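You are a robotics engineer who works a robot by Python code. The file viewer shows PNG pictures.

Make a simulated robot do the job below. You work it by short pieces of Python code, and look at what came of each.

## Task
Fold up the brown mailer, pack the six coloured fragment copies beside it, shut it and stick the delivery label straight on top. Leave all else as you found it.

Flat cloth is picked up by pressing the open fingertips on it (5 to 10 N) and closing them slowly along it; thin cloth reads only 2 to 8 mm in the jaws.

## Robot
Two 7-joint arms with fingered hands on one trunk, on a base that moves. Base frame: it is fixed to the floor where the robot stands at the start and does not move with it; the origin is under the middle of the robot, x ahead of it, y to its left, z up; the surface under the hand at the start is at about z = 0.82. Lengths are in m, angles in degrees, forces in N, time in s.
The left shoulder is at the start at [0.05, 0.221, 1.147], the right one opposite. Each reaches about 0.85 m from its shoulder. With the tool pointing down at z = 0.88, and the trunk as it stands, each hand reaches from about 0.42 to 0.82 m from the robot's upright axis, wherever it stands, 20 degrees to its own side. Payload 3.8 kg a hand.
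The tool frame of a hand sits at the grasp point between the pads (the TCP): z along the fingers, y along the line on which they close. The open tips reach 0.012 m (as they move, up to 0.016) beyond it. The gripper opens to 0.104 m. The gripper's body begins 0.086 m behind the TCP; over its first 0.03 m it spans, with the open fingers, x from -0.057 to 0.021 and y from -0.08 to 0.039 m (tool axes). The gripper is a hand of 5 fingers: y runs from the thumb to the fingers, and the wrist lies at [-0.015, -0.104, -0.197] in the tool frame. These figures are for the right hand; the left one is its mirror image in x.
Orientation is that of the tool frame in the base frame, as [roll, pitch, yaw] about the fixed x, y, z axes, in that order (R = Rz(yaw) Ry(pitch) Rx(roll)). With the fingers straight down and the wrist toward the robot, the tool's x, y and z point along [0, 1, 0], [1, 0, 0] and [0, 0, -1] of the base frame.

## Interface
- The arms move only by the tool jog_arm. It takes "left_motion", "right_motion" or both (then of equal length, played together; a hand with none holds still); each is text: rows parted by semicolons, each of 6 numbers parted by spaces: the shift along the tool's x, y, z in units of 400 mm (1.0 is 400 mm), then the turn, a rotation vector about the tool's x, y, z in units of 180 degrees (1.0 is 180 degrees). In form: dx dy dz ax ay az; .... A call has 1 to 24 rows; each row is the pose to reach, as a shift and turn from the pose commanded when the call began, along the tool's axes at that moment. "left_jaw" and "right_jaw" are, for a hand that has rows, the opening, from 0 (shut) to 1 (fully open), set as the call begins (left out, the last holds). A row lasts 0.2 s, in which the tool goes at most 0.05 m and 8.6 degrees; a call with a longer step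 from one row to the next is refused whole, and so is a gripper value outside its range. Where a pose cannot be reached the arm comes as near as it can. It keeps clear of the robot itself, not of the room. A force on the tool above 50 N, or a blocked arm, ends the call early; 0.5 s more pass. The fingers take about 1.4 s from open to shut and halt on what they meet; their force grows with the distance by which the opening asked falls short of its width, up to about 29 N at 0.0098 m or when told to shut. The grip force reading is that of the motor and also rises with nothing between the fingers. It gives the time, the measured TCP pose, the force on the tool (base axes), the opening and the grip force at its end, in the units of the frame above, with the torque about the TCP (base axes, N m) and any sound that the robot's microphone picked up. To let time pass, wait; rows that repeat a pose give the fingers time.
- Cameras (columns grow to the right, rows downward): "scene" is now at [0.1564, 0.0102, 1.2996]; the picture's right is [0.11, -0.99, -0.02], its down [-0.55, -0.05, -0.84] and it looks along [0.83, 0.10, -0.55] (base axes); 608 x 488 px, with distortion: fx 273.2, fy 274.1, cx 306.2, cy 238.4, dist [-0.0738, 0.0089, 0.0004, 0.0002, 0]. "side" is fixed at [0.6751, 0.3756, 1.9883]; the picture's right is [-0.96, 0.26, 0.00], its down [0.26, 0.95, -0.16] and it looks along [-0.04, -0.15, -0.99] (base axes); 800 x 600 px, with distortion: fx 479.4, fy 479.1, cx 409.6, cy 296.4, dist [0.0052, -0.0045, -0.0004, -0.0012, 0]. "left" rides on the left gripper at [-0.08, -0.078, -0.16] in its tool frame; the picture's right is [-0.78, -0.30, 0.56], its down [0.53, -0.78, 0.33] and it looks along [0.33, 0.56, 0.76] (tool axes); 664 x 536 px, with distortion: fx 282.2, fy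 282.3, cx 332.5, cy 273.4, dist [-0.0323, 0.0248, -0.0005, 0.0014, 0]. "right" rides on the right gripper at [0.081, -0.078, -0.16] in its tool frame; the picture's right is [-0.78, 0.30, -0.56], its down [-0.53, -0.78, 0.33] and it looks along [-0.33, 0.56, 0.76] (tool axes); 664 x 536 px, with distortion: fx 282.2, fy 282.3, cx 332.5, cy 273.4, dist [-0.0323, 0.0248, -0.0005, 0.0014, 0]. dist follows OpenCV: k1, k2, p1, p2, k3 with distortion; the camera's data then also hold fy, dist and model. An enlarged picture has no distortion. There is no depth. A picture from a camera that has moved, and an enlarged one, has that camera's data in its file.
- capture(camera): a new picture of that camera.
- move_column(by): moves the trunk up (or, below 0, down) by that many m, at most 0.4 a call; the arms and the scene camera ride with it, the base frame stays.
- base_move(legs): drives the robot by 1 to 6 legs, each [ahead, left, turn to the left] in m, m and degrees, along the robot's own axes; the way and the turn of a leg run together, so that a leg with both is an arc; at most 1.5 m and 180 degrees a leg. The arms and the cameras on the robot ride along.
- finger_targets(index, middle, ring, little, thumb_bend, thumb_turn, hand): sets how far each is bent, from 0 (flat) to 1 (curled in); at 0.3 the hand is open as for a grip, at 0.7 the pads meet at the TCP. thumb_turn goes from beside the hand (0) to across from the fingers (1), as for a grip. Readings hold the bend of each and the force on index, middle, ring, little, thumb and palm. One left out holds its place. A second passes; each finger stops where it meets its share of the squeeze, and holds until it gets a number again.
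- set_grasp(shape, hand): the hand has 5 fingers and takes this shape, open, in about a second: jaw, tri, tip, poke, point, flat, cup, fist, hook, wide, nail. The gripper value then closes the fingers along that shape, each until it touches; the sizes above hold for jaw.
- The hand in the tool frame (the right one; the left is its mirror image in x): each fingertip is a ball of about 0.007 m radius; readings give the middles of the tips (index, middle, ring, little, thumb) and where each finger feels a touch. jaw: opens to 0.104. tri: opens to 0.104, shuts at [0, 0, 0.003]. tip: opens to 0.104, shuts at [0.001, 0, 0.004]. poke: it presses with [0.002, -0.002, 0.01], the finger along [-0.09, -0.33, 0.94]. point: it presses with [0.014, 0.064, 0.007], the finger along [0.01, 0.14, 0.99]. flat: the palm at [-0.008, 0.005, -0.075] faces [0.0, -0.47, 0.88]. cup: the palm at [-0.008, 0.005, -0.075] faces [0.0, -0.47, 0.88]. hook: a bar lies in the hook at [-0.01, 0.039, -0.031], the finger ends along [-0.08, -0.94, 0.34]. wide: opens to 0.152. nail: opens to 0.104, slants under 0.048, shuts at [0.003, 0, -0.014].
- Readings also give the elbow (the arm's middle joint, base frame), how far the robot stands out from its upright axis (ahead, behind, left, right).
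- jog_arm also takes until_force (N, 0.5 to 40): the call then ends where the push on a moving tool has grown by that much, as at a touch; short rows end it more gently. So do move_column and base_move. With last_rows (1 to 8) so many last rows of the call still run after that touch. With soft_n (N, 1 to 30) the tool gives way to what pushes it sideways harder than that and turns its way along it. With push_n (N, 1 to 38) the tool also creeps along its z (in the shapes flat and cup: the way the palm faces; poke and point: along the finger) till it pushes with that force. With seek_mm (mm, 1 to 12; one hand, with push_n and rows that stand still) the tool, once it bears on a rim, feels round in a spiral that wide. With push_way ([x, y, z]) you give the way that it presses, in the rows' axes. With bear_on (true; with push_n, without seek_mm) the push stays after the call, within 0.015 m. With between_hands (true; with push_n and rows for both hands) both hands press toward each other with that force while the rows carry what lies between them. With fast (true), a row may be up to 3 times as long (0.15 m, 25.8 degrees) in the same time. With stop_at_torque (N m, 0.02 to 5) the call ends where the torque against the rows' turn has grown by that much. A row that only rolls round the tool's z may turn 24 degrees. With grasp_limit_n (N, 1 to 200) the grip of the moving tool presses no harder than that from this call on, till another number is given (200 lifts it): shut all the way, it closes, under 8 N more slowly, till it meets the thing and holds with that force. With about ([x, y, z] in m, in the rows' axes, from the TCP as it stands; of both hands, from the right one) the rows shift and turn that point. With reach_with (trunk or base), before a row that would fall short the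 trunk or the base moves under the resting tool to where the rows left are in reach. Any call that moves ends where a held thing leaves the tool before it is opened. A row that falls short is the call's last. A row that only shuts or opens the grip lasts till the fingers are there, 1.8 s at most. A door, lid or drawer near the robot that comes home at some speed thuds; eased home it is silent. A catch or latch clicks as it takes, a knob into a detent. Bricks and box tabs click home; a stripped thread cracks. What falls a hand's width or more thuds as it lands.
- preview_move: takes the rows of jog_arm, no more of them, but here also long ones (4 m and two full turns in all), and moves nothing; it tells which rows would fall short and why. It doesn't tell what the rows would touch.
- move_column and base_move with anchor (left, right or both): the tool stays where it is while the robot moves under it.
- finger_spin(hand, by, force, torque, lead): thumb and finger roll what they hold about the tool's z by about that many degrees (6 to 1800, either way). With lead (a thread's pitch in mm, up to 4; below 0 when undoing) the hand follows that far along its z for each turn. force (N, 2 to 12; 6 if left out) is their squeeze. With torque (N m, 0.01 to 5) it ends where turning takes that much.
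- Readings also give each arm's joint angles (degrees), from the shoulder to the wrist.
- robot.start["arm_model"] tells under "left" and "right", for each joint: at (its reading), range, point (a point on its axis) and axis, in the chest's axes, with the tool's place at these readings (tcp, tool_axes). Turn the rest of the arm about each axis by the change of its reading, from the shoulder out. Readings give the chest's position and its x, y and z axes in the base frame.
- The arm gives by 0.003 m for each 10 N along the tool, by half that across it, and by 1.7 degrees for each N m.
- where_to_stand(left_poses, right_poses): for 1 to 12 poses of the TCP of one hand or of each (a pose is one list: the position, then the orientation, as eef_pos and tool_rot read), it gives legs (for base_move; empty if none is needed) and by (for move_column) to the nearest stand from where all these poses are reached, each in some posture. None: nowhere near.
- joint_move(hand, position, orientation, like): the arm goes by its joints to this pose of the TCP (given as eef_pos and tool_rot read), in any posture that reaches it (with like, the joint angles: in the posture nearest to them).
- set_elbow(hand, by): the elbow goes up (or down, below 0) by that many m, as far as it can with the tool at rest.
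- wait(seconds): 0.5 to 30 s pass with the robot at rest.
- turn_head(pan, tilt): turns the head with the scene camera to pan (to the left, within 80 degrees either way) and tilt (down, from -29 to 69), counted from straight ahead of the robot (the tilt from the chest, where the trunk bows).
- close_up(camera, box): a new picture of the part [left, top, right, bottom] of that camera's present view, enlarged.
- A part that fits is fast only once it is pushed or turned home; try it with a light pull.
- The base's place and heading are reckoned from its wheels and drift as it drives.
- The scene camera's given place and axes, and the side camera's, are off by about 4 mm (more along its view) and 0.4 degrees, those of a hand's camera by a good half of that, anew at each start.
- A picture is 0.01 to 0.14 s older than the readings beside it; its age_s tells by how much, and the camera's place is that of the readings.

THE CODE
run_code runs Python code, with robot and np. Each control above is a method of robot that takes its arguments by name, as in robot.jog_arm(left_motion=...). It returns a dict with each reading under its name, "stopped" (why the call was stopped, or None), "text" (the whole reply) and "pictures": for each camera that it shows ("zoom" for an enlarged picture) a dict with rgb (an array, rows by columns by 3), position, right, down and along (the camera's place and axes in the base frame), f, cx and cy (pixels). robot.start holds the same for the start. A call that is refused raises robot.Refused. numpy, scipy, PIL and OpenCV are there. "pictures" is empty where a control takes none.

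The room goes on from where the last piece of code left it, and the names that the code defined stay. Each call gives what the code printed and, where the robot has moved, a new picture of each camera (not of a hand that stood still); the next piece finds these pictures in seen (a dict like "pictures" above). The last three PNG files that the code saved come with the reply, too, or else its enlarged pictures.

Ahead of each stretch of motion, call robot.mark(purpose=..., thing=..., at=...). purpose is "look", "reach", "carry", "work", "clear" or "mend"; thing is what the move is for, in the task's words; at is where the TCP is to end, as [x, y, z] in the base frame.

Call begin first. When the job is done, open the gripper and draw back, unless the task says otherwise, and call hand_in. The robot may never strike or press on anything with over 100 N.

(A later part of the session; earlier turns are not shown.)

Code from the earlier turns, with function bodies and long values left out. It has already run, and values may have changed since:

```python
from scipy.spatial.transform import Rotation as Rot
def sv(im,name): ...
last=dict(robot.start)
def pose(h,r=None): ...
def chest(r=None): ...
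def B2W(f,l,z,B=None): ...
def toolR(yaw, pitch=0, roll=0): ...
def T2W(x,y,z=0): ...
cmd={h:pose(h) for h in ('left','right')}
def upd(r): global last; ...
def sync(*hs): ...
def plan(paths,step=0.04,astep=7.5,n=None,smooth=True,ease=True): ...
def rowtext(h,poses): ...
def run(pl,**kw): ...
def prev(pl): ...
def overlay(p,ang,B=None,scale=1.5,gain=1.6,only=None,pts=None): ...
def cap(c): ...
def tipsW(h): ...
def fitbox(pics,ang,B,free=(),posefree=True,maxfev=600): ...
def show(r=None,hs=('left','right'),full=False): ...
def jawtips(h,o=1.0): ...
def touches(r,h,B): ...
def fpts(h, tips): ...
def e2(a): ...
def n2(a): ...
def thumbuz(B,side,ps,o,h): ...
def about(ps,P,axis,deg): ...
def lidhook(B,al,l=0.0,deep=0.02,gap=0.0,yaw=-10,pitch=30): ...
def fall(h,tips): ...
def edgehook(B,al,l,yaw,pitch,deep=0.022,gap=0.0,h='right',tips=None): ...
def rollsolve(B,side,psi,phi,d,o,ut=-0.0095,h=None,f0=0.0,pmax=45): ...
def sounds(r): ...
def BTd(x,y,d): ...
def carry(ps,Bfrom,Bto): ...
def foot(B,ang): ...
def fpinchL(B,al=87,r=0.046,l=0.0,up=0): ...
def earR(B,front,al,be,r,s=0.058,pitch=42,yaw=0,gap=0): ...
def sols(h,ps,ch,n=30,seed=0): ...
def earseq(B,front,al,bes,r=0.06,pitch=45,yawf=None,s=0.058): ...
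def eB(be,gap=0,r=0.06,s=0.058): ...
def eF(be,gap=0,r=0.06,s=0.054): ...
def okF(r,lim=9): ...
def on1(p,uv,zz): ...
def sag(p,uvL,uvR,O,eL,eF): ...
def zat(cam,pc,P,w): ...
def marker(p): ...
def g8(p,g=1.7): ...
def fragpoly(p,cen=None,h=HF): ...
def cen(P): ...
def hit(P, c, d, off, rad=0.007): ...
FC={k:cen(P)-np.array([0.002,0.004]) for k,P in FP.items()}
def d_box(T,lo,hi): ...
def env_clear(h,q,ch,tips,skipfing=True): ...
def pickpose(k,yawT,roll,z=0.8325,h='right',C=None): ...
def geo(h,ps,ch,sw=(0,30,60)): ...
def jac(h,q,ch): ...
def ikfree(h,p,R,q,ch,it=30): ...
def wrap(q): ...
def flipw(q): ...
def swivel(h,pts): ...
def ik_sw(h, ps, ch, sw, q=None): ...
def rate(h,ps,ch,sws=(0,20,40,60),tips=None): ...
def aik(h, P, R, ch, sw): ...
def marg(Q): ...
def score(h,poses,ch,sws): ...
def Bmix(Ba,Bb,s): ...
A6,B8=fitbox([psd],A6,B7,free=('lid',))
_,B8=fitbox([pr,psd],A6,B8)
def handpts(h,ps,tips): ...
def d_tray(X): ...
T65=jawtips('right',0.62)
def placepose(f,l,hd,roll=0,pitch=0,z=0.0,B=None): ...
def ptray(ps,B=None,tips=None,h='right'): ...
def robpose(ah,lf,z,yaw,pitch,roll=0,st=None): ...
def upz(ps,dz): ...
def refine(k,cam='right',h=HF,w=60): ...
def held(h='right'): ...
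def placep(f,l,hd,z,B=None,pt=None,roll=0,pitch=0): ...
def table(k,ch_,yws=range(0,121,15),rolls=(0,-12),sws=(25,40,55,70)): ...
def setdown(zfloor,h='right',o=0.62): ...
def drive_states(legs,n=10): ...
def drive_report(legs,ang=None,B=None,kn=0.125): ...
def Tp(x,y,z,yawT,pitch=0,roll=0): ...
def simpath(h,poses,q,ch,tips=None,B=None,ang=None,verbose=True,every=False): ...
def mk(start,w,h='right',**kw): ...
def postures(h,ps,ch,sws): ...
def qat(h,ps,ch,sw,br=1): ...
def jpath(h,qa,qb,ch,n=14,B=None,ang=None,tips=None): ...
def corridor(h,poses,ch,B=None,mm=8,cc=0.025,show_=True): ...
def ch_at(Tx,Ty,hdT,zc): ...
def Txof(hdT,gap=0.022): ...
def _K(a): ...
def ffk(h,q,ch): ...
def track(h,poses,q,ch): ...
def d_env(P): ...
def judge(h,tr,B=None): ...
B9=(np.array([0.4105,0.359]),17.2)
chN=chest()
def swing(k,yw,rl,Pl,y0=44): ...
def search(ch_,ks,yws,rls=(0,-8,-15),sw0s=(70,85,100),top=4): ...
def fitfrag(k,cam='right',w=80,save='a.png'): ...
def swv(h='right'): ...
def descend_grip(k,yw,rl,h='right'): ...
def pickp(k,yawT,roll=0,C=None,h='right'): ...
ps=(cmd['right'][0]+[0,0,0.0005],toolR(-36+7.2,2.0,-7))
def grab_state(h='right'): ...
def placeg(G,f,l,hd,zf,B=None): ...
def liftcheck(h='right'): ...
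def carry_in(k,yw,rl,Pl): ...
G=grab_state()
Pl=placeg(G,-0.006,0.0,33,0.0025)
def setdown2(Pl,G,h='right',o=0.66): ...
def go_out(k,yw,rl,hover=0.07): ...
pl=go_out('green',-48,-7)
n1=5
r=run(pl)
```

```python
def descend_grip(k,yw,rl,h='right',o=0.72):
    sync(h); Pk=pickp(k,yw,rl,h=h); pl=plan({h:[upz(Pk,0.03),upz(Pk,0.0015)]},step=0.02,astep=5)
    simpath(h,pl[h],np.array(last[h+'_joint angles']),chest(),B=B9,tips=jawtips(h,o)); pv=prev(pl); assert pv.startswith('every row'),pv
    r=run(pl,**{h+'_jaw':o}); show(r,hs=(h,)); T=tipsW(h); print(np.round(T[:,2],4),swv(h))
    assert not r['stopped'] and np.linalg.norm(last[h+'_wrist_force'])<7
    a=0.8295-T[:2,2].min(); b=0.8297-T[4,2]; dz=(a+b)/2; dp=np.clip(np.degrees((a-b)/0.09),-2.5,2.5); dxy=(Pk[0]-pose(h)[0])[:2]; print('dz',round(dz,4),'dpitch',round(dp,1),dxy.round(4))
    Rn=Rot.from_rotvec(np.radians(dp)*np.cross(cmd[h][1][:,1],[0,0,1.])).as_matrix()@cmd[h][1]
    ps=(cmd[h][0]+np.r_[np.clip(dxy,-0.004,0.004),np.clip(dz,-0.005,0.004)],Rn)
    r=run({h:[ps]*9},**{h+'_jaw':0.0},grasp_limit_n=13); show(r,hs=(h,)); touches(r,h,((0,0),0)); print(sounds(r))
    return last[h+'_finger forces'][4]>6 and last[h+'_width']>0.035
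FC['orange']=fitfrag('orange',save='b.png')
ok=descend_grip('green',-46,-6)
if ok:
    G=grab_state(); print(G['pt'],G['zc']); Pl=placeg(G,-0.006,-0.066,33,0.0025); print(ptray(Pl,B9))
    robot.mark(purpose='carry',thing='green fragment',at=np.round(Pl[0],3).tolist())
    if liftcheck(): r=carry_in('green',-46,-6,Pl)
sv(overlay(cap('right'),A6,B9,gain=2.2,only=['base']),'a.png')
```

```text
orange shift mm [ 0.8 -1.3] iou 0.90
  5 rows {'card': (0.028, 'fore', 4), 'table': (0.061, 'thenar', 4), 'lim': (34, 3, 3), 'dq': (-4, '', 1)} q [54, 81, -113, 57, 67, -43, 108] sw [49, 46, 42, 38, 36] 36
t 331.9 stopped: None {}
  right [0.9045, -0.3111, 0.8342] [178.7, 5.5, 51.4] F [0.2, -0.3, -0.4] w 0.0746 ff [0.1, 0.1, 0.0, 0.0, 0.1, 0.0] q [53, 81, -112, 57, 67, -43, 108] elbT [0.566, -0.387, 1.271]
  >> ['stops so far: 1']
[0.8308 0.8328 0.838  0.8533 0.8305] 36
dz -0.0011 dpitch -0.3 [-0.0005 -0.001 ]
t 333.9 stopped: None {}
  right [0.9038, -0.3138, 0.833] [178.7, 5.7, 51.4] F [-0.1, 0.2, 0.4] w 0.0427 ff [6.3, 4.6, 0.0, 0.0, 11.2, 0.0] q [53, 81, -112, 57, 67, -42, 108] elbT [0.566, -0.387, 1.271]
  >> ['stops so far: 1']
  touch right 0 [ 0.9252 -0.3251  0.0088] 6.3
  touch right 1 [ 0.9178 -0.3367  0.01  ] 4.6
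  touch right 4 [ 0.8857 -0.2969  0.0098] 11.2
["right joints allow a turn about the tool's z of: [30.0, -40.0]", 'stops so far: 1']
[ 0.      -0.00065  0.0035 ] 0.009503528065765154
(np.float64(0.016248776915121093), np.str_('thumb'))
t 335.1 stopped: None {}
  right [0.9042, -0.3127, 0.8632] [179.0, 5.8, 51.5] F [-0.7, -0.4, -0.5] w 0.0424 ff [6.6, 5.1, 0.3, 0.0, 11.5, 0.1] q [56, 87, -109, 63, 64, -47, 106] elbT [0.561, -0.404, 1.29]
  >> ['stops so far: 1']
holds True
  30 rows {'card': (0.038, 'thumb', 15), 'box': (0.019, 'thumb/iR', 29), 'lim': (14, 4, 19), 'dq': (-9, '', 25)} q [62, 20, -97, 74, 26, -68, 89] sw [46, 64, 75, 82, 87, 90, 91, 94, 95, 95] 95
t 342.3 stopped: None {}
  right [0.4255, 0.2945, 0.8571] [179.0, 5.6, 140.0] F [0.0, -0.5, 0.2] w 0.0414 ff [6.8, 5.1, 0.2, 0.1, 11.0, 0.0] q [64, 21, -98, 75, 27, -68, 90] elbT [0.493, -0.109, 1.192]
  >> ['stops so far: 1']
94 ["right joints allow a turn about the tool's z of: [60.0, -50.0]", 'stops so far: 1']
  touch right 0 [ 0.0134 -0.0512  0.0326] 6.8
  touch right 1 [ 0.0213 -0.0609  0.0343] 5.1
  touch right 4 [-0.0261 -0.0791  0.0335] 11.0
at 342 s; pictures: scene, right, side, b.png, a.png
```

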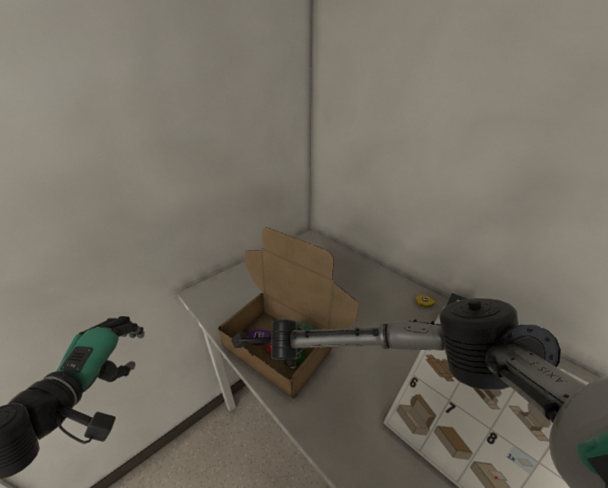

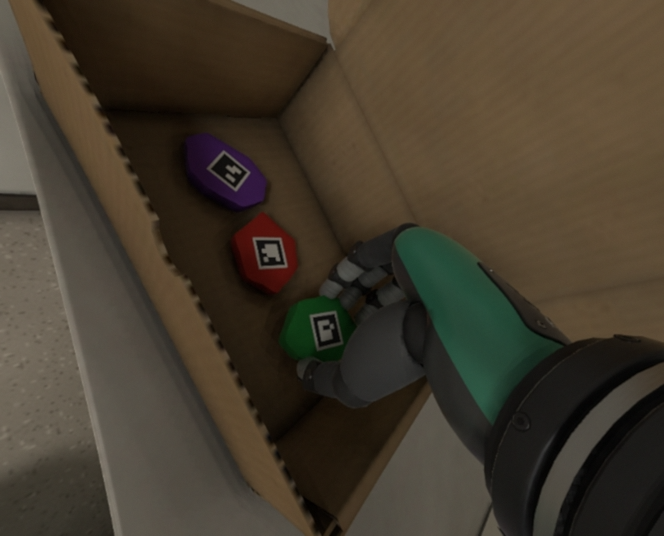

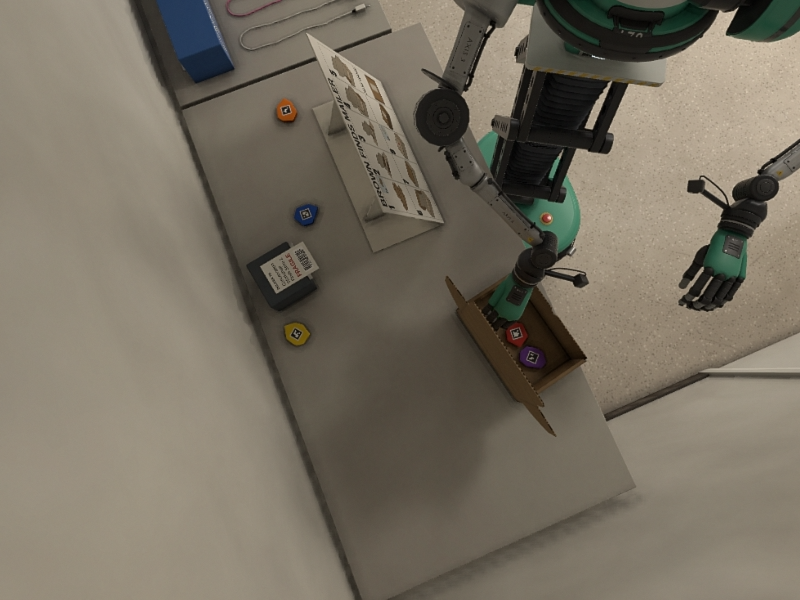

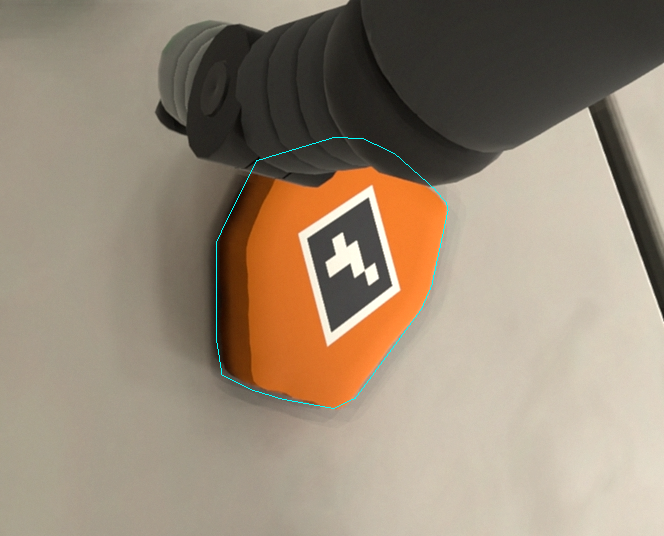

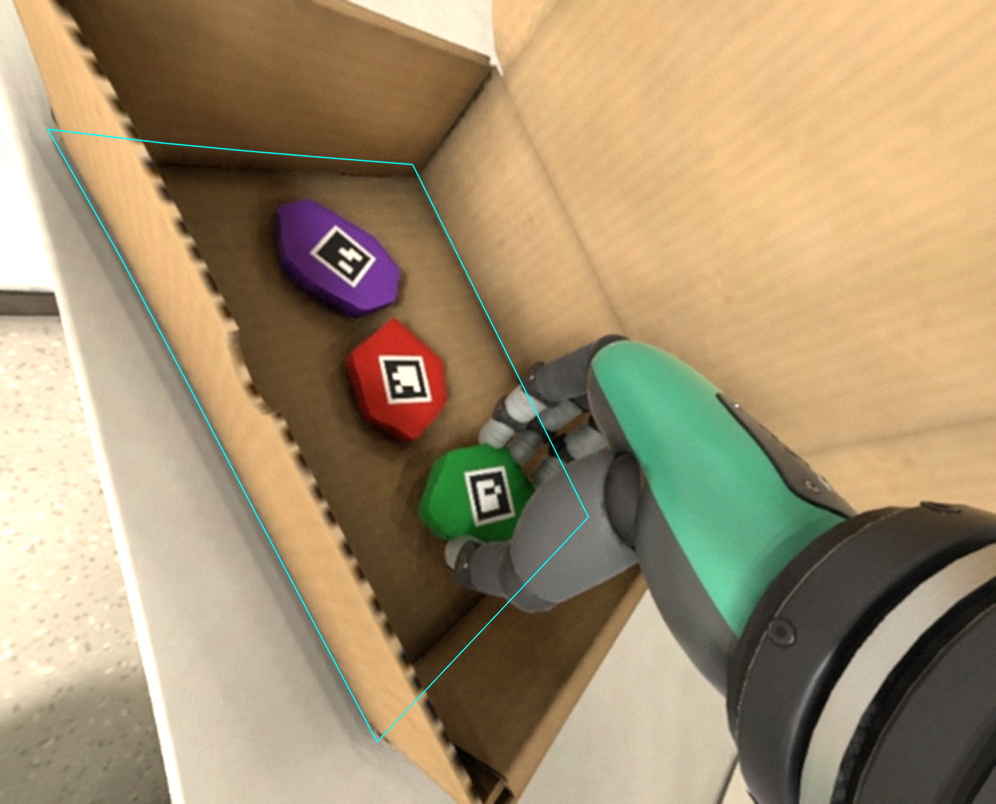

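```python
r=setdown2(Pl,G)
for yw,rl in ((-97,-7),(-97,-3),(-88,-7),(-105,-4)):
    print(yw,rl)
    try: pl=go_out('orange',yw,rl)
    except AssertionError as e: print('  short',str(e)[:300])
print('blue'); pl=go_out('blue',-55,-8)
```

```text
t 343.4 stopped: None {}
  right [0.4244, 0.295, 0.836] [178.5, 5.7, 139.9] F [-0.2, 0.3, -0.3] w 0.0414 ff [6.8, 5.0, 0.1, 0.0, 11.0, 0.0] q [61, 19, -98, 71, 25, -66, 91] elbT [0.484, -0.104, 1.18]
  >> ['stops so far: 1']
t 345.4 stopped: None {}
  right [0.4237, 0.2956, 0.8379] [178.5, 5.7, 139.9] F [-0.2, 0.4, -0.1] w 0.0703 ff [0.0, 0.1, 0.1, 0.1, 0.0, 0.0] q [62, 19, -98, 72, 25, -66, 91] elbT [0.485, -0.103, 1.183]
  >> ['stops so far: 1']
["right joints allow a turn about the tool's z of: [60.0, -50.0]", 'stops so far: 1']
-97 -7
  31 rows {'card': (0.042, 'thumb', 14), 'box': (0.02, 'thumb/iR', 0), 'lim': (9, 6, 19), 'dq': (-10, '', 4)} q [52, 95, -99, 73, 83, -77, 136] sw [94, 95, 94, 92, 91, 90, 89, 86, 78, 64, 48] 48
  4 rows {'card': (0.024, 'fore', 3), 'strut': (0.063, 'wrist', 3), 'table': (0.059, 'thenar', 3), 'lim': (36, 7, 0), 'dq': (-5, '', 2)} q [47, 83, -104, 59, 90, -68, 135] sw [46, 43, 40, 38] 38
-97 -3
  31 rows {'card': (0.042, 'thumb', 14), 'box': (0.02, 'thumb/iR', 0), 'lim': (11, 6, 19), 'dq': (-10, '', 4)} q [53, 97, -100, 77, 80, -74, 141] sw [94, 95, 94, 92, 91, 90, 89, 86, 77, 63, 48] 48
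  4 rows {'card': (0.022, 'fore', 3), 'strut': (0.055, 'wrist', 3), 'table': (0.06, 'thenar', 3), 'lim': (31, 7, 0), 'dq': (-4, '', 1)} q [48, 85, -106, 65, 87, -65, 141] sw [46, 43, 39, 38] 38
-88 -7
  30 rows {'card': (0.041, 'thumb', 13), 'box': (0.02, 'thumb/iR', 0), 'lim': (12, 6, 18), 'dq': (-10, '', 4)} q [55, 97, -102, 78, 77, -74, 133] sw [94, 95, 94, 92, 90, 90, 88, 83, 73, 58] 48
  4 rows {'card': (0.02, 'fore', 3), 'strut': (0.055, 'wrist', 3), 'table': (0.059, 'thenar', 3), 'lim': (38, 7, 1), 'dq': (-4, '', 1)} q [50, 85, -108, 66, 83, -65, 134] sw [47, 43, 40, 38] 38
-105 -4
  31 rows {'card': (0.044, 'thumb', 13), 'box': (0.02, 'thumb/iR', 0), 'lim': (8, 6, 19), 'dq': (-10, '', 4)} q [50, 94, -97, 71, 87, -78, 142] sw [94, 95, 94, 92, 91, 91, 90, 87, 79, 64, 48] 48
  4 rows {'card': (0.025, 'fore', 3), 'strut': (0.062, 'palm2', 3), 'table': (0.06, 'thenar', 3), 'lim': (30, 7, 0), 'dq': (-5, '', 2)} q [45, 82, -103, 58, 93, -69, 141] sw [46, 43, 40, 38] 38
blue
  24 rows {'card': (0.037, 'j6', 22), 'disp': (0.031, 'thumb', 22), 'box': (0.02, 'thumb/iR', 0), 'lim': (15, 4, 9), 'dq': (-9, '', 4)} q [63, 67, -91, 67, 58, -86, 120] sw [94, 95, 94, 91, 90, 88, 84, 78] 74
  4 rows {'card': (0.001, 'fore', 3), 'strut': (0.058, 'j6', 3), 'disp': (0.011, 'thenar', 3), 'table': (0.058, 'thenar', 3), 'lim': (30, 6, 0), 'dq': (-5, '', 2)} q [57, 57, -93, 53, 60, -77, 120] sw [73, 71, 70, 69] 69
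at 345 s; pictures: scene, right, side
```

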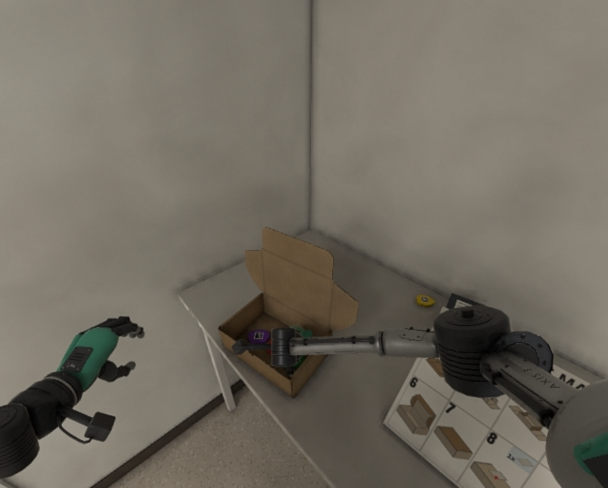

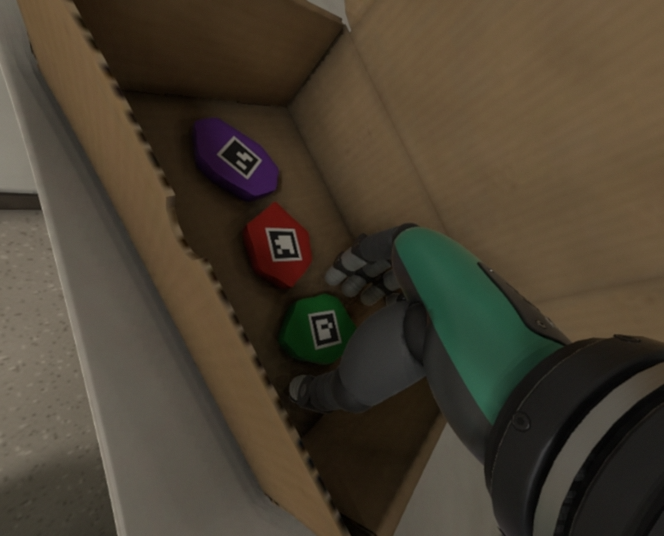

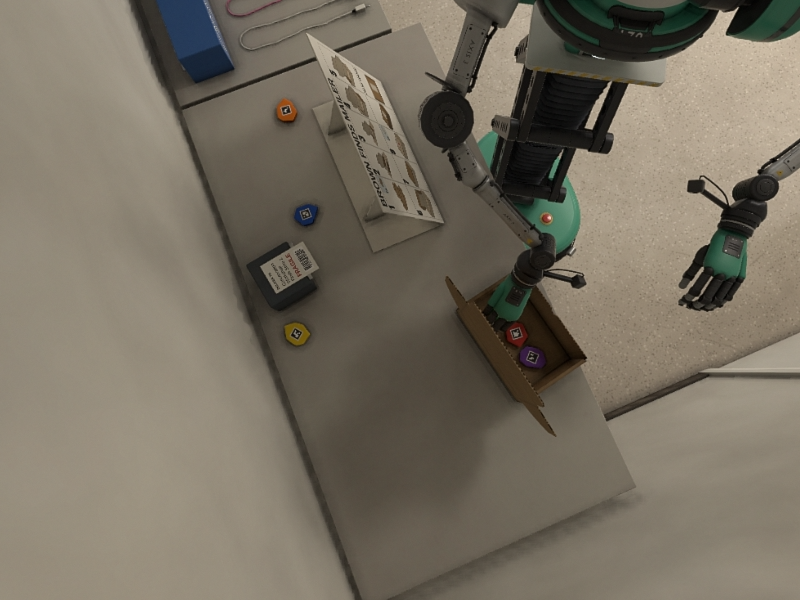

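```python
pl=go_out('orange',-99,-6)
robot.mark(purpose='reach',thing='orange fragment',at=np.round(pickp('orange',-99,-6)[0],3).tolist())
r=run(pl); show(r,hs=('right',)); print(swv(),sounds(r)); print(env_clear('right',np.array(last['right_joint angles']),chest(),None))
FC['orange']=fitfrag('orange'); print(fitbox([cap('side')],A6,B8)[1])
simpath('right',mk(pose('right'),[pickp('orange',-99,-6)],step=0.03),np.array(last['right_joint angles']),chest(),B=B9,tips=jawtips('right',0.85))
```

```text
31 rows {'card': (0.042, 'thumb', 14), 'box': (0.02, 'thumb/iR', 0), 'lim': (9, 6, 19), 'dq': (-10, '', 4)} q [52, 95, -99, 72, 84, -77, 138] sw [94, 95, 94, 92, 91, 90, 89, 86, 78, 64, 48] 48
  4 rows {'card': (0.024, 'fore', 3), 'strut': (0.062, 'wrist', 3), 'table': (0.059, 'thenar', 3), 'lim': (34, 7, 0), 'dq': (-5, '', 2)} q [46, 83, -104, 59, 91, -68, 137] sw [46, 43, 40, 38] 38
t 352.8 stopped: None {}
  right [0.8116, -0.3546, 0.9043] [178.4, 6.1, -1.6] F [-0.1, -0.9, 0.3] w 0.0704 ff [0.1, 0.1, 0.1, 0.0, 0.1, 0.0] q [46, 94, -93, 71, 85, -77, 137] elbT [0.552, -0.431, 1.316]
  >> ['stops so far: 1']
47 ["right joints allow a turn about the tool's z of: [50.0, -190.0]", 'stops so far: 1']
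{'card': (0.065, 'fore'), 'strut': (0.09, 'thumb'), 'disp': (0.238, 'j6'), 'back': (0.104, 'cam'), 'wall': (0.985, 'upper'), 'table': (0.129, 'thenar')}
orange shift mm [-2.3 -1.5] iou 0.97
(array([0.4095, 0.3595]), 17.78)
  4 rows {'card': (0.023, 'fore', 3), 'strut': (0.061, 'wrist', 3), 'table': (0.059, 'thenar', 3), 'lim': (35, 7, 0), 'dq': (-4, '', 2)} q [41, 83, -98, 60, 90, -68, 137] sw [46, 43, 40, 39] 39
at 353 s; pictures: scene, right, side, a.png
```

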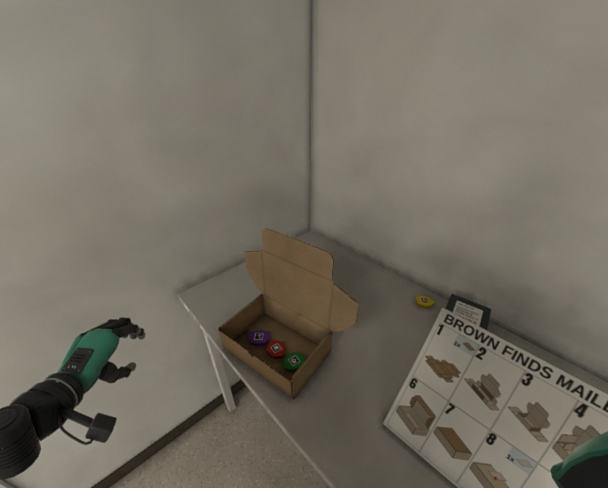

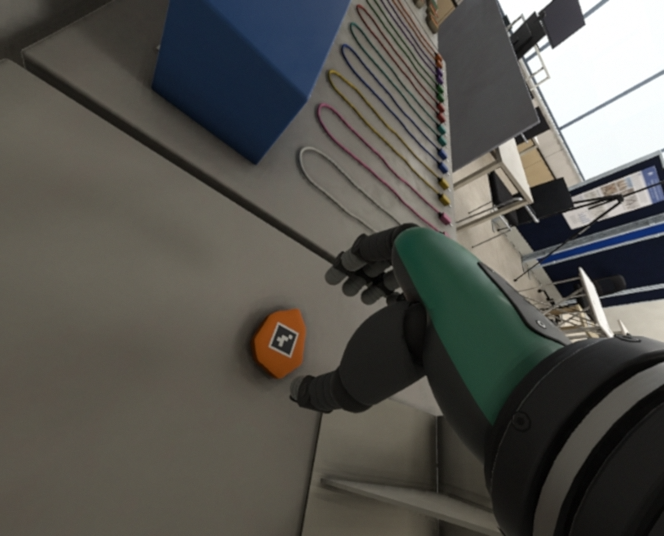

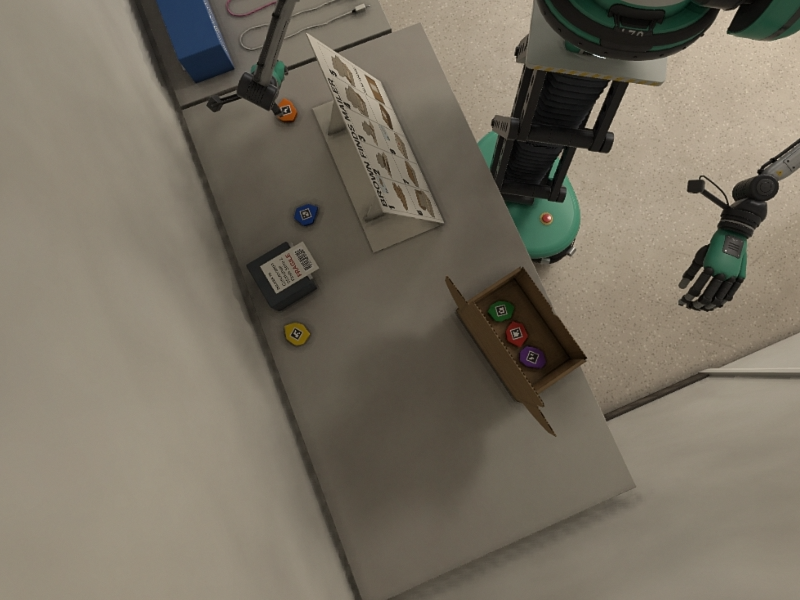

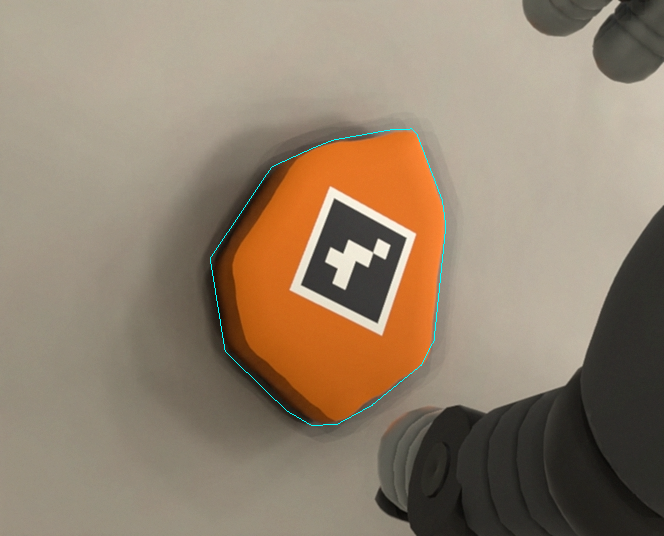

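```python
ok=descend_grip('orange',-99,-6,o=0.86)
if ok:
    G=grab_state(); print(G['pt'],G['zc']); Pl=placeg(G,-0.007,0.0,35,0.0143); print(ptray(Pl,B9,jawtips('right',0.8)))
    robot.mark(purpose='carry',thing='orange fragment',at=np.round(Pl[0],3).tolist())
    if liftcheck(): r=carry_in('orange',-99,-6,Pl)
sv(overlay(cap('right'),A6,B9,gain=2.2,only=['base']),'a.png')
```

```text
5 rows {'card': (0.024, 'fore', 4), 'strut': (0.061, 'wrist', 4), 'table': (0.061, 'thenar', 4), 'lim': (34, 7, 1), 'dq': (-4, '', 3)} q [41, 83, -98, 60, 90, -68, 137] sw [46, 44, 42, 40, 39] 39
t 354.3 stopped: None {}
  right [0.8017, -0.3555, 0.8355] [178.9, 6.0, -2.0] F [-0.9, 0.2, 0.5] w 0.0902 ff [0.0, 0.1, 0.0, 0.0, 0.0, 0.1] q [40, 84, -97, 61, 89, -68, 138] elbT [0.558, -0.398, 1.277]
  >> ['stops so far: 1']
[0.8312 0.8336 0.8394 0.8571 0.8314] 39
dz -0.0017 dpitch -0.0 [ 0.0021 -0.0016]
t 356.5 stopped: None {}
  right [0.8035, -0.358, 0.834] [178.7, 5.9, -2.0] F [0.0, 0.1, 0.1] w 0.0519 ff [5.8, 4.1, 0.1, 0.0, 10.5, 0.1] q [40, 83, -97, 60, 90, -68, 137] elbT [0.56, -0.398, 1.271]
  >> ['stops so far: 1']
  touch right 0 [ 0.8052 -0.3874  0.0092] 5.8
  touch right 1 [ 0.7949 -0.3844  0.012 ] 4.1
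  touch right 4 [ 0.8034 -0.326   0.0091] 10.5
["right joints allow a turn about the tool's z of: [30.0, -90.0]", 'stops so far: 1']
[ 0.      -0.00275  0.0035 ] 0.010457376560202514
(np.float64(0.014778834154840718), np.str_('thumb'))
t 357.9 stopped: None {}
  right [0.8041, -0.3579, 0.8627] [178.7, 5.8, -2.1] F [-0.3, 0.2, 0.2] w 0.0519 ff [6.3, 4.6, 0.0, 0.0, 11.9, 0.0] q [41, 88, -95, 66, 87, -71, 138] elbT [0.555, -0.413, 1.295]
  >> ['stops so far: 1']
holds True
  34 rows {'card': (0.042, 'thumb', 17), 'box': (0.025, 'thumb/F', 33), 'lim': (7, 6, 11), 'dq': (-13, '', 30)} q [61, 7, -89, 54, 26, -63, 78] sw [44, 66, 84, 93, 94, 94, 98, 101, 102] 102
t 366.3 stopped: None {}
  right [0.4012, 0.3574, 0.8678] [179.0, 5.7, 142.2] F [-0.1, 0.3, -1.0] w 0.0512 ff [7.5, 6.7, 0.0, 0.0, 11.8, 0.0] q [62, 8, -90, 55, 26, -64, 79] elbT [0.439, -0.066, 1.18]
  >> ['stops so far: 1']
101 ["right joints allow a turn about the tool's z of: [30.0, -50.0]", 'stops so far: 1']
  touch right 0 [0.0115 0.0192 0.0437] 7.5
  touch right 1 [0.0164 0.0091 0.0441] 6.7
  touch right 4 [-0.0353 -0.0191  0.043 ] 11.8
at 366 s; pictures: scene, right, side, a.png
```

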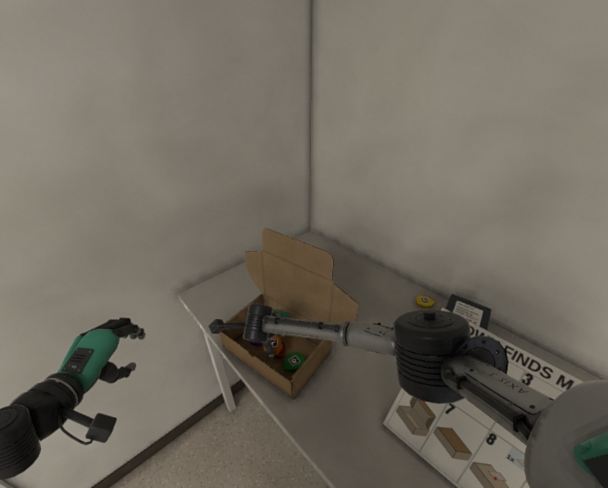

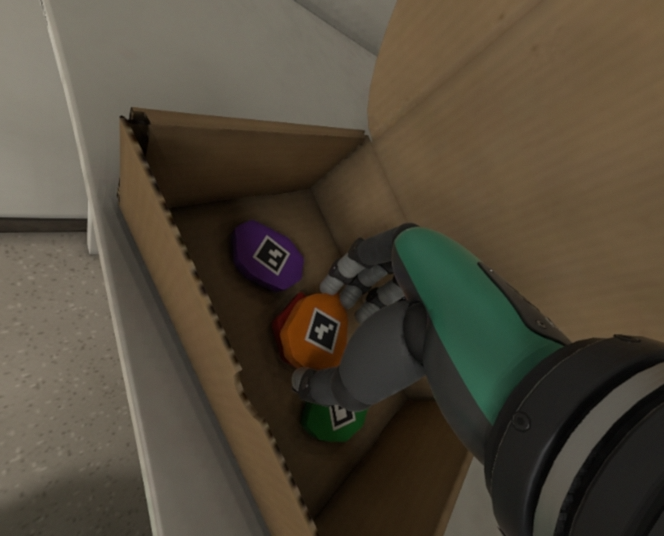

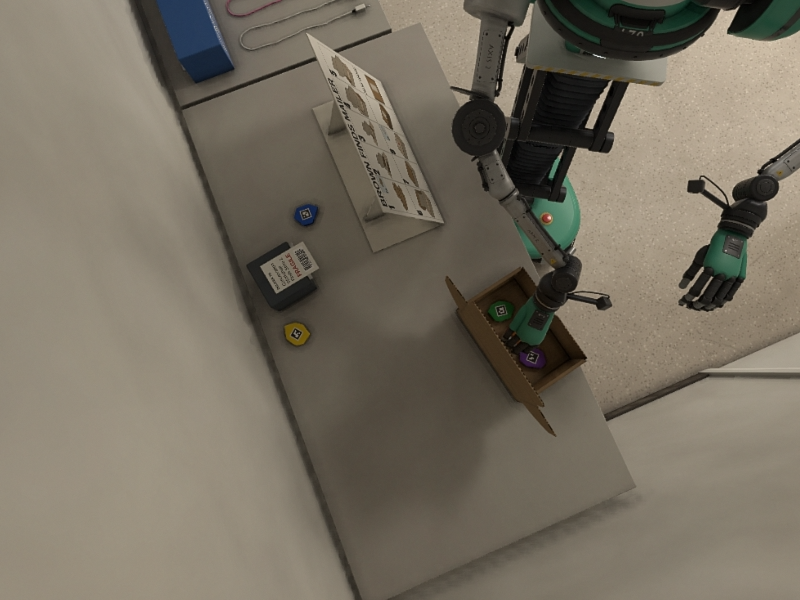

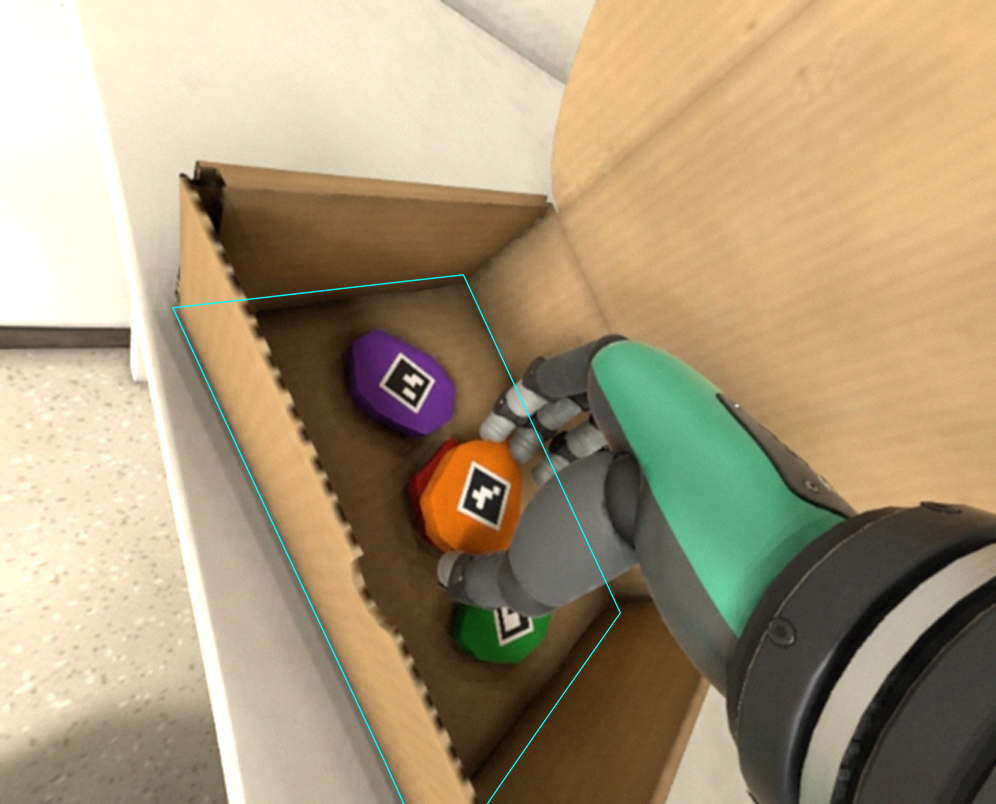

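```python
r=setdown2(Pl,G,o=0.76)
def best(ch_,k,yws,rls,sws):
    o=[(y_,r_) for y_ in yws for r_ in rls]; PPk=[pickp(k,*x) for x in o]; s,cl,d,m,sw,Q=score('right',PPk,ch_,sws)
    hc=np.repeat([(d_env(P_)-Rr).min() for P_,Rr,_ in (handpts('right',p,jawtips('right',0.68)) for p in PPk)],len(sws)); s=np.minimum(s,hc+0.015)
    for i in np.argsort(-s)[:4]: print('   ',k,o[i//len(sws)],'sw',sw[i],'s %.3f cl %.3f hand %.3f d %.3f m %d'%(s[i],cl[i],hc[i],d[i],m[i]),np.round(Q[i]).astype(int).tolist())
print('here'); best(chN,'blue',range(-95,116,15),(0,-7,-14),(30,40,50,60))
for st in ((0.10,-0.02,58,1.324),(0.10,0.04,58,1.324),(0.10,0.08,58,1.324),(0.10,0.04,68,1.324),(0.10,0.04,58,1.25)):
    ch_=ch_at(*st); print(st)
    best(ch_,'blue',range(-95,116,15),(0,-7,-14),(30,40,50,60)); best(ch_,'yellow',range(-50,91,10),(0,-7,-14),(50,70,90))
```

```text
t 367.4 stopped: None {}
  right [0.4059, 0.3593, 0.85] [178.3, 5.7, 142.2] F [-0.5, 1.2, -0.8] w 0.0512 ff [7.7, 6.7, 0.0, 0.1, 11.8, 0.1] q [60, 6, -91, 50, 25, -60, 80] elbT [0.43, -0.061, 1.176]
  >> ['stops so far: 1']
t 369.3 stopped: None {}
  right [0.4038, 0.3572, 0.8516] [178.3, 5.7, 142.2] F [-0.6, -0.2, -0.7] w 0.0811 ff [0.0, 0.0, 0.1, 0.1, 0.0, 0.0] q [60, 6, -90, 52, 25, -61, 80] elbT [0.43, -0.065, 1.175]
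  >> ['stops so far: 1']
["right joints allow a turn about the tool's z of: [30.0, -50.0]", 'stops so far: 1']
here
    blue (70, 0) sw 40.0 s 0.031 cl 0.032 hand 0.016 d 0.571 m 26 [64, 76, -121, 58, 8, 27, 80]
    blue (85, -7) sw 40.0 s 0.030 cl 0.030 hand 0.018 d 0.575 m 29 [61, 76, -117, 56, 10, 32, 62]
    blue (85, 0) sw 50.0 s 0.030 cl 0.034 hand 0.016 d 0.595 m 43 [45, 72, -92, 45, -11, 43, 79]
    blue (85, 0) sw 30.0 s 0.030 cl 0.042 hand 0.016 d 0.595 m 15 [67, 69, -132, 45, 16, 43, 68]
(0.1, -0.02, 58, 1.324)
    blue (-95, 0) sw 40.0 s 0.034 cl 0.037 hand 0.019 d 0.589 m 23 [67, 67, -124, 49, 94, -70, 141]
    blue (-95, 0) sw 50.0 s 0.033 cl 0.033 hand 0.019 d 0.589 m 41 [57, 69, -105, 49, -95, 74, -39]
    blue (-80, -7) sw 40.0 s 0.032 cl 0.035 hand 0.017 d 0.587 m 22 [68, 67, -125, 50, 89, -69, 128]
    blue (-80, 0) sw 40.0 s 0.031 cl 0.031 hand 0.022 d 0.565 m 16 [74, 72, -131, 61, 83, -63, 139]
    yellow (40, -14) sw 90.0 s -0.005 cl -0.001 hand 0.017 d 0.630 m 8 [52, 40, -66, 11, 87, -20, -22]
    yellow (40, -14) sw 50.0 s -0.005 cl -0.001 hand 0.017 d 0.630 m 8 [58, 40, -110, 11, 131, -16, -25]
    yellow (40, -14) sw 70.0 s -0.005 cl -0.001 hand 0.017 d 0.630 m 8 [55, 40, -88, 11, 108, -18, -22]
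    yellow (30, -14) sw 70.0 s -0.005 cl 0.004 hand 0.016 d 0.630 m 8 [56, 38, -90, 11, 84, -20, 10]
(0.1, 0.04, 58, 1.324)
    blue (-95, 0) sw 40.0 s 0.034 cl 0.036 hand 0.019 d 0.586 m 31 [59, 73, -116, 50, 90, -67, 138]
    blue (-80, -7) sw 40.0 s 0.032 cl 0.033 hand 0.017 d 0.584 m 30 [60, 73, -116, 52, 85, -66, 125]
    blue (-95, 0) sw 50.0 s 0.030 cl 0.030 hand 0.019 d 0.586 m 44 [44, 74, -91, 50, -99, 71, -43]
    blue (-80, 0) sw 40.0 s 0.029 cl 0.029 hand 0.022 d 0.563 m 25 [65, 79, -122, 62, 79, -60, 136]
    yellow (30, -14) sw 50.0 s 0.010 cl 0.021 hand 0.016 d 0.615 m 27 [59, 52, -109, 30, 83, -14, 27]
    yellow (30, -14) sw 70.0 s 0.010 cl 0.012 hand 0.016 d 0.615 m 27 [50, 53, -83, 30, 68, -19, 23]
    yellow (40, -14) sw 50.0 s 0.009 cl 0.017 hand 0.017 d 0.616 m 25 [57, 53, -107, 27, 122, -11, -20]
    yellow (40, -14) sw 70.0 s 0.009 cl 0.009 hand 0.017 d 0.616 m 25 [49, 53, -81, 27, 97, -15, -14]
(0.1, 0.08, 58, 1.324)
    blue (-95, 0) sw 30.0 s 0.034 cl 0.038 hand 0.019 d 0.588 m 17 [65, 75, -129, 49, 97, -61, 134]
    blue (-95, 0) sw 40.0 s 0.033 cl 0.033 hand 0.019 d 0.588 m 42 [49, 77, -105, 49, -92, 65, -46]
    blue (-80, -7) sw 30.0 s 0.032 cl 0.035 hand 0.017 d 0.585 m 16 [66, 75, -130, 51, 92, -60, 122]
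    blue (-80, -7) sw 40.0 s 0.031 cl 0.031 hand 0.017 d 0.585 m 41 [50, 77, -106, 51, 83, -64, 122]
    yellow (30, -14) sw 50.0 s 0.018 cl 0.029 hand 0.016 d 0.607 m 34 [57, 59, -107, 36, 76, -13, 32]
    yellow (20, -14) sw 70.0 s 0.017 cl 0.022 hand 0.016 d 0.608 m 33 [47, 57, -80, 36, 52, -25, 44]
    yellow (20, -14) sw 50.0 s 0.017 cl 0.036 hand 0.016 d 0.608 m 33 [59, 57, -109, 36, 64, -20, 52]
    yellow (30, -14) sw 70.0 s 0.016 cl 0.016 hand 0.016 d 0.607 m 34 [44, 59, -77, 36, 64, -18, 24]
(0.1, 0.04, 68, 1.324)
    blue (-65, -7) sw 30.0 s 0.037 cl 0.037 hand 0.022 d 0.549 m 23 [-42, 89, -22, 68, 77, -52, 126]
    blue (-80, 0) sw 30.0 s 0.037 cl 0.040 hand 0.022 d 0.552 m 31 [-35, 89, -29, 66, 83, -54, 138]
    blue (-95, 0) sw 50.0 s 0.034 cl 0.035 hand 0.019 d 0.575 m 36 [-29, 79, -18, 56, -102, 69, -42]
    blue (-95, 0) sw 30.0 s 0.034 cl 0.046 hand 0.019 d 0.575 m 49 [34, 85, -98, 56, -85, 60, -41]
    yellow (30, -14) sw 50.0 s 0.030 cl 0.037 hand 0.016 d 0.595 m 43 [45, 71, -94, 45, 57, -14, 52]
    yellow (20, -14) sw 50.0 s 0.029 cl 0.041 hand 0.016 d 0.596 m 42 [50, 69, -98, 45, 53, -22, 65]
    yellow (40, -14) sw 50.0 s 0.027 cl 0.035 hand 0.017 d 0.598 m 41 [41, 71, -89, 43, 88, -7, 12]
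    yellow (20, -7) sw 50.0 s 0.025 cl 0.041 hand 0.015 d 0.600 m 39 [47, 69, -94, 42, 73, -17, 48]
(0.1, 0.04, 58, 1.25)
    blue (-95, -7) sw 50.0 s 0.029 cl 0.029 hand 0.019 d 0.570 m 23 [82, 83, -124, 58, 86, -80, 130]
    blue (-95, -14) sw 40.0 s 0.028 cl 0.033 hand 0.013 d 0.594 m 14 [82, 74, -132, 46, 99, -82, 119]
    blue (-95, -14) sw 50.0 s 0.027 cl 0.027 hand 0.013 d 0.594 m 29 [68, 76, -110, 46, 89, -86, 120]
    blue (-80, -14) sw 50.0 s 0.026 cl 0.026 hand 0.014 d 0.566 m 22 [82, 82, -125, 60, 81, -80, 118]
    yellow (10, -14) sw 50.0 s 0.031 cl 0.032 hand 0.016 d 0.581 m 18 [86, 61, -128, 53, 61, -36, 69]
    yellow (-20, 0) sw 50.0 s 0.030 cl 0.038 hand 0.016 d 0.595 m 20 [83, 58, -126, 46, 74, -45, 89]
    yellow (-10, 0) sw 50.0 s 0.030 cl 0.036 hand 0.015 d 0.588 m 19 [85, 61, -127, 50, 72, -38, 82]
    yellow (-10, -7) sw 50.0 s 0.030 cl 0.037 hand 0.015 d 0.595 m 21 [83, 57, -126, 45, 71, -44, 79]
at 369 s; pictures: scene, right, side
```

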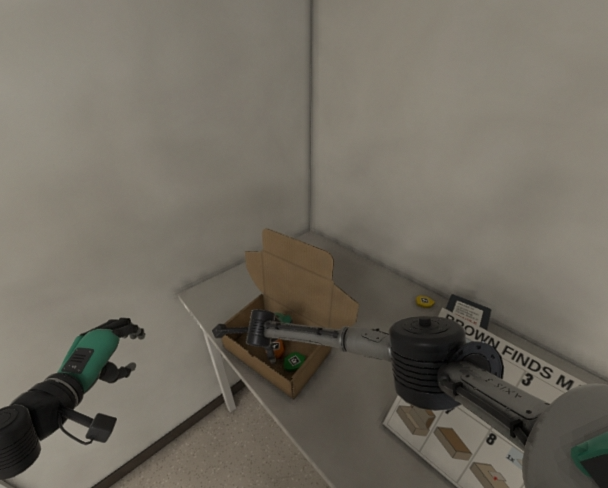

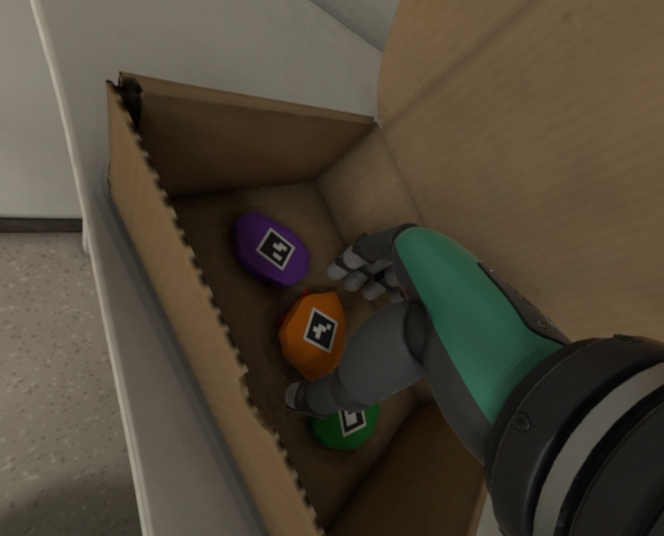

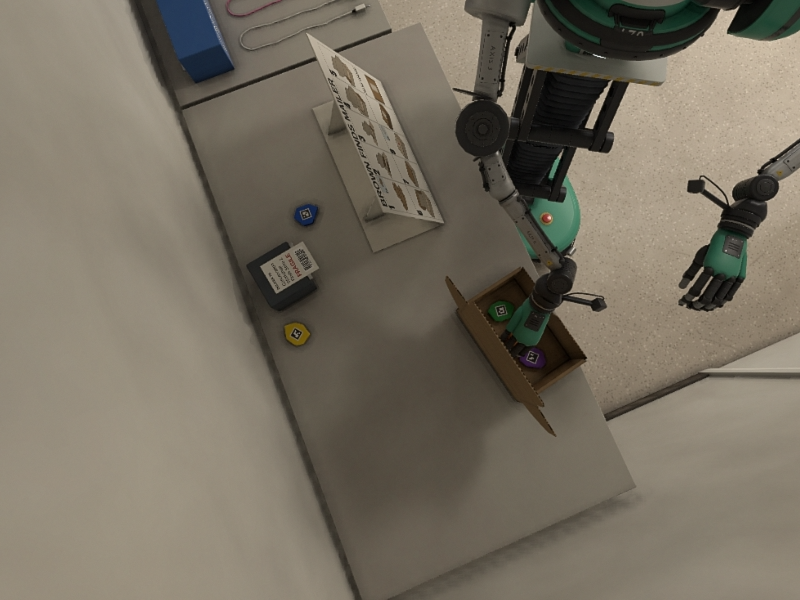

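```python
p_,R_=cmd['right']; sws=np.array([62,68,74,80.]); Q,E,Ww,d=aik('right',np.repeat(p_[None],4,0),np.repeat(R_[None],4,0),chest(),sws); print(E[:,2]-last['right_elbow'][2],Q[:,0].round(0))
for yw,rl in ((-50,-7),(-62,-5),(-72,-2)):
    Pk=pickp('blue',yw,rl); P_,Rr,nm=handpts('right',Pk,jawtips('right',0.7)); hc=d_env(P_)-Rr; print(yw,rl,'hand',hc.min().round(3),nm[hc.argmin()])
    path=plan({'right':swing('blue',yw,rl,cmd['right'])},step=0.043)['right']
    for i in (0,1,2):
        tr=track('right',path,Q[i,0],chest()); print('   ',sws[i],judge('right',tr,B9),np.round(tr[-1][0]).astype(int).tolist(),int(swivel('right',[0,tr[-1][1],0,tr[-1][2],0,tr[-1][3]])))
```

```text
[0.06452879 0.05552803 0.04613786 0.03646116] [[  77.    1. -127.   52.   53.  -51.   95.]
 [  75.    2. -122.   52.   49.  -53.   93.]
 [  72.    3. -116.   52.   44.  -55.   91.]
 [  70.    4. -111.   52.   40.  -56.   88.]]
-50 -7 hand 0.032 thenar
    62.0 {'cl': 0.024, 'lim': 2, 'j': 3, 'dq': 12, 'err': np.float64(0.0), 'd': 0.574} [81, 53, -141, 58, 82, -62, 125] 37
    68.0 {'cl': 0.024, 'lim': 12, 'j': 3, 'dq': 12, 'err': np.float64(0.0), 'd': 0.574} [78, 55, -134, 58, 78, -64, 125] 42
    74.0 {'cl': 0.023, 'lim': 14, 'j': 4, 'dq': 12, 'err': np.float64(0.0), 'd': 0.574} [74, 56, -126, 58, 73, -66, 124] 48
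-62 -5 hand 0.026 thenar
    62.0 {'cl': 0.028, 'lim': 4, 'j': 3, 'dq': 13, 'err': np.float64(0.0), 'd': 0.585} [78, 51, -137, 51, 89, -66, 129] 38
    68.0 {'cl': 0.026, 'lim': 14, 'j': 4, 'dq': 13, 'err': np.float64(0.0), 'd': 0.585} [75, 52, -130, 51, 84, -68, 129] 43
    74.0 {'cl': 0.024, 'lim': 14, 'j': 4, 'dq': 13, 'err': np.float64(0.0), 'd': 0.585} [72, 54, -123, 51, 79, -70, 129] 48
-72 -2 hand 0.023 thenar
    62.0 {'cl': 0.028, 'lim': 7, 'j': 3, 'dq': 13, 'err': np.float64(0.0), 'd': 0.592} [76, 50, -135, 47, 93, -68, 135] 39
    68.0 {'cl': 0.027, 'lim': 13, 'j': 4, 'dq': 13, 'err': np.float64(0.0), 'd': 0.592} [73, 51, -128, 47, 88, -70, 135] 44
    74.0 {'cl': 0.025, 'lim': 13, 'j': 4, 'dq': 13, 'err': np.float64(0.0), 'd': 0.592} [70, 52, -120, 47, 83, -72, 135] 50
at 369 s; pictures: none, as the robot has not moved
```

```python
robot.mark(purpose='reach',thing='blue fragment',at=np.round(pickp('blue',-50,-7)[0],3).tolist())
r=upd(robot.set_elbow(hand='right',by=0.052)); sync('right'); print(swv(),last['right_joint angles'])
pl=go_out('blue',-50,-7,hover=0.075)
r=run(pl); show(r,hs=('right',)); print(swv(),sounds(r)); print(env_clear('right',np.array(last['right_joint angles']),chest(),None))
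FC['blue']=fitfrag('blue'); print(fitbox([cap('side')],A6,B8)[1])
path=mk(pose('right'),[pickp('blue',-50,-7)],step=0.03); print(judge('right',track('right',path,last['right_joint angles'],chest()),B9))
# where the card's top edge lies in the present frame, from the scene camera
pc=cap('scene'); top=np.array([np.r_[T2W(0.646,y_)[:2],1.082] for y_ in (-0.016,-0.1,-0.2,-0.3)]); sv(overlay(pc,A6,B9,pts=top,only=['base']),'b.png')
```

```text
71 [73.3, 2.4, -119.2, 50.8, 46.7, -53.3, 91.6]
  24 rows {'card': (0.028, 'j6', 22), 'disp': (0.035, 'thumb', 23), 'box': (0.024, 'thumb/F', 0), 'lim': (15, 4, 9), 'dq': (-13, '', 4)} q [89, 65, -130, 72, 70, -75, 124] sw [71, 70, 70, 75, 79, 78, 72, 62] 55
  4 rows {'card': (0.013, 'fore', 3), 'strut': (0.052, 'j6', 3), 'disp': (0.016, 'thenar', 3), 'table': (0.059, 'thenar', 3), 'lim': (17, 3, 0), 'dq': (-5, '', 2)} q [76, 55, -130, 57, 76, -65, 124] sw [54, 50, 47, 45] 45
t 375.9 stopped: None {}
  right [0.8239, -0.0737, 0.9108] [178.1, 7.0, 47.2] F [-0.5, 0.5, 0.6] w 0.0811 ff [0.0, 0.1, 0.0, 0.0, 0.0, 0.0] q [82, 68, -119, 72, 65, -78, 123] elbT [0.585, -0.307, 1.294]
  >> ['stops so far: 1']
61 ["right joints allow a turn about the tool's z of: [50.0, -80.0]", 'stops so far: 1']
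{'card': (0.029, 'j6'), 'strut': (0.087, 'thumb'), 'disp': (0.038, 'thumb'), 'back': (0.153, 'cam'), 'wall': (0.763, 'cam'), 'table': (0.137, 'thenar')}
blue shift mm [-1.8  2.4] iou 0.98
(array([0.4095, 0.3596]), 17.76)
{'cl': 0.019, 'lim': 27, 'j': 3, 'dq': 5, 'err': np.float64(0.0), 'd': 0.574}
at 376 s; pictures: scene, right, side, a.png, b.png
```

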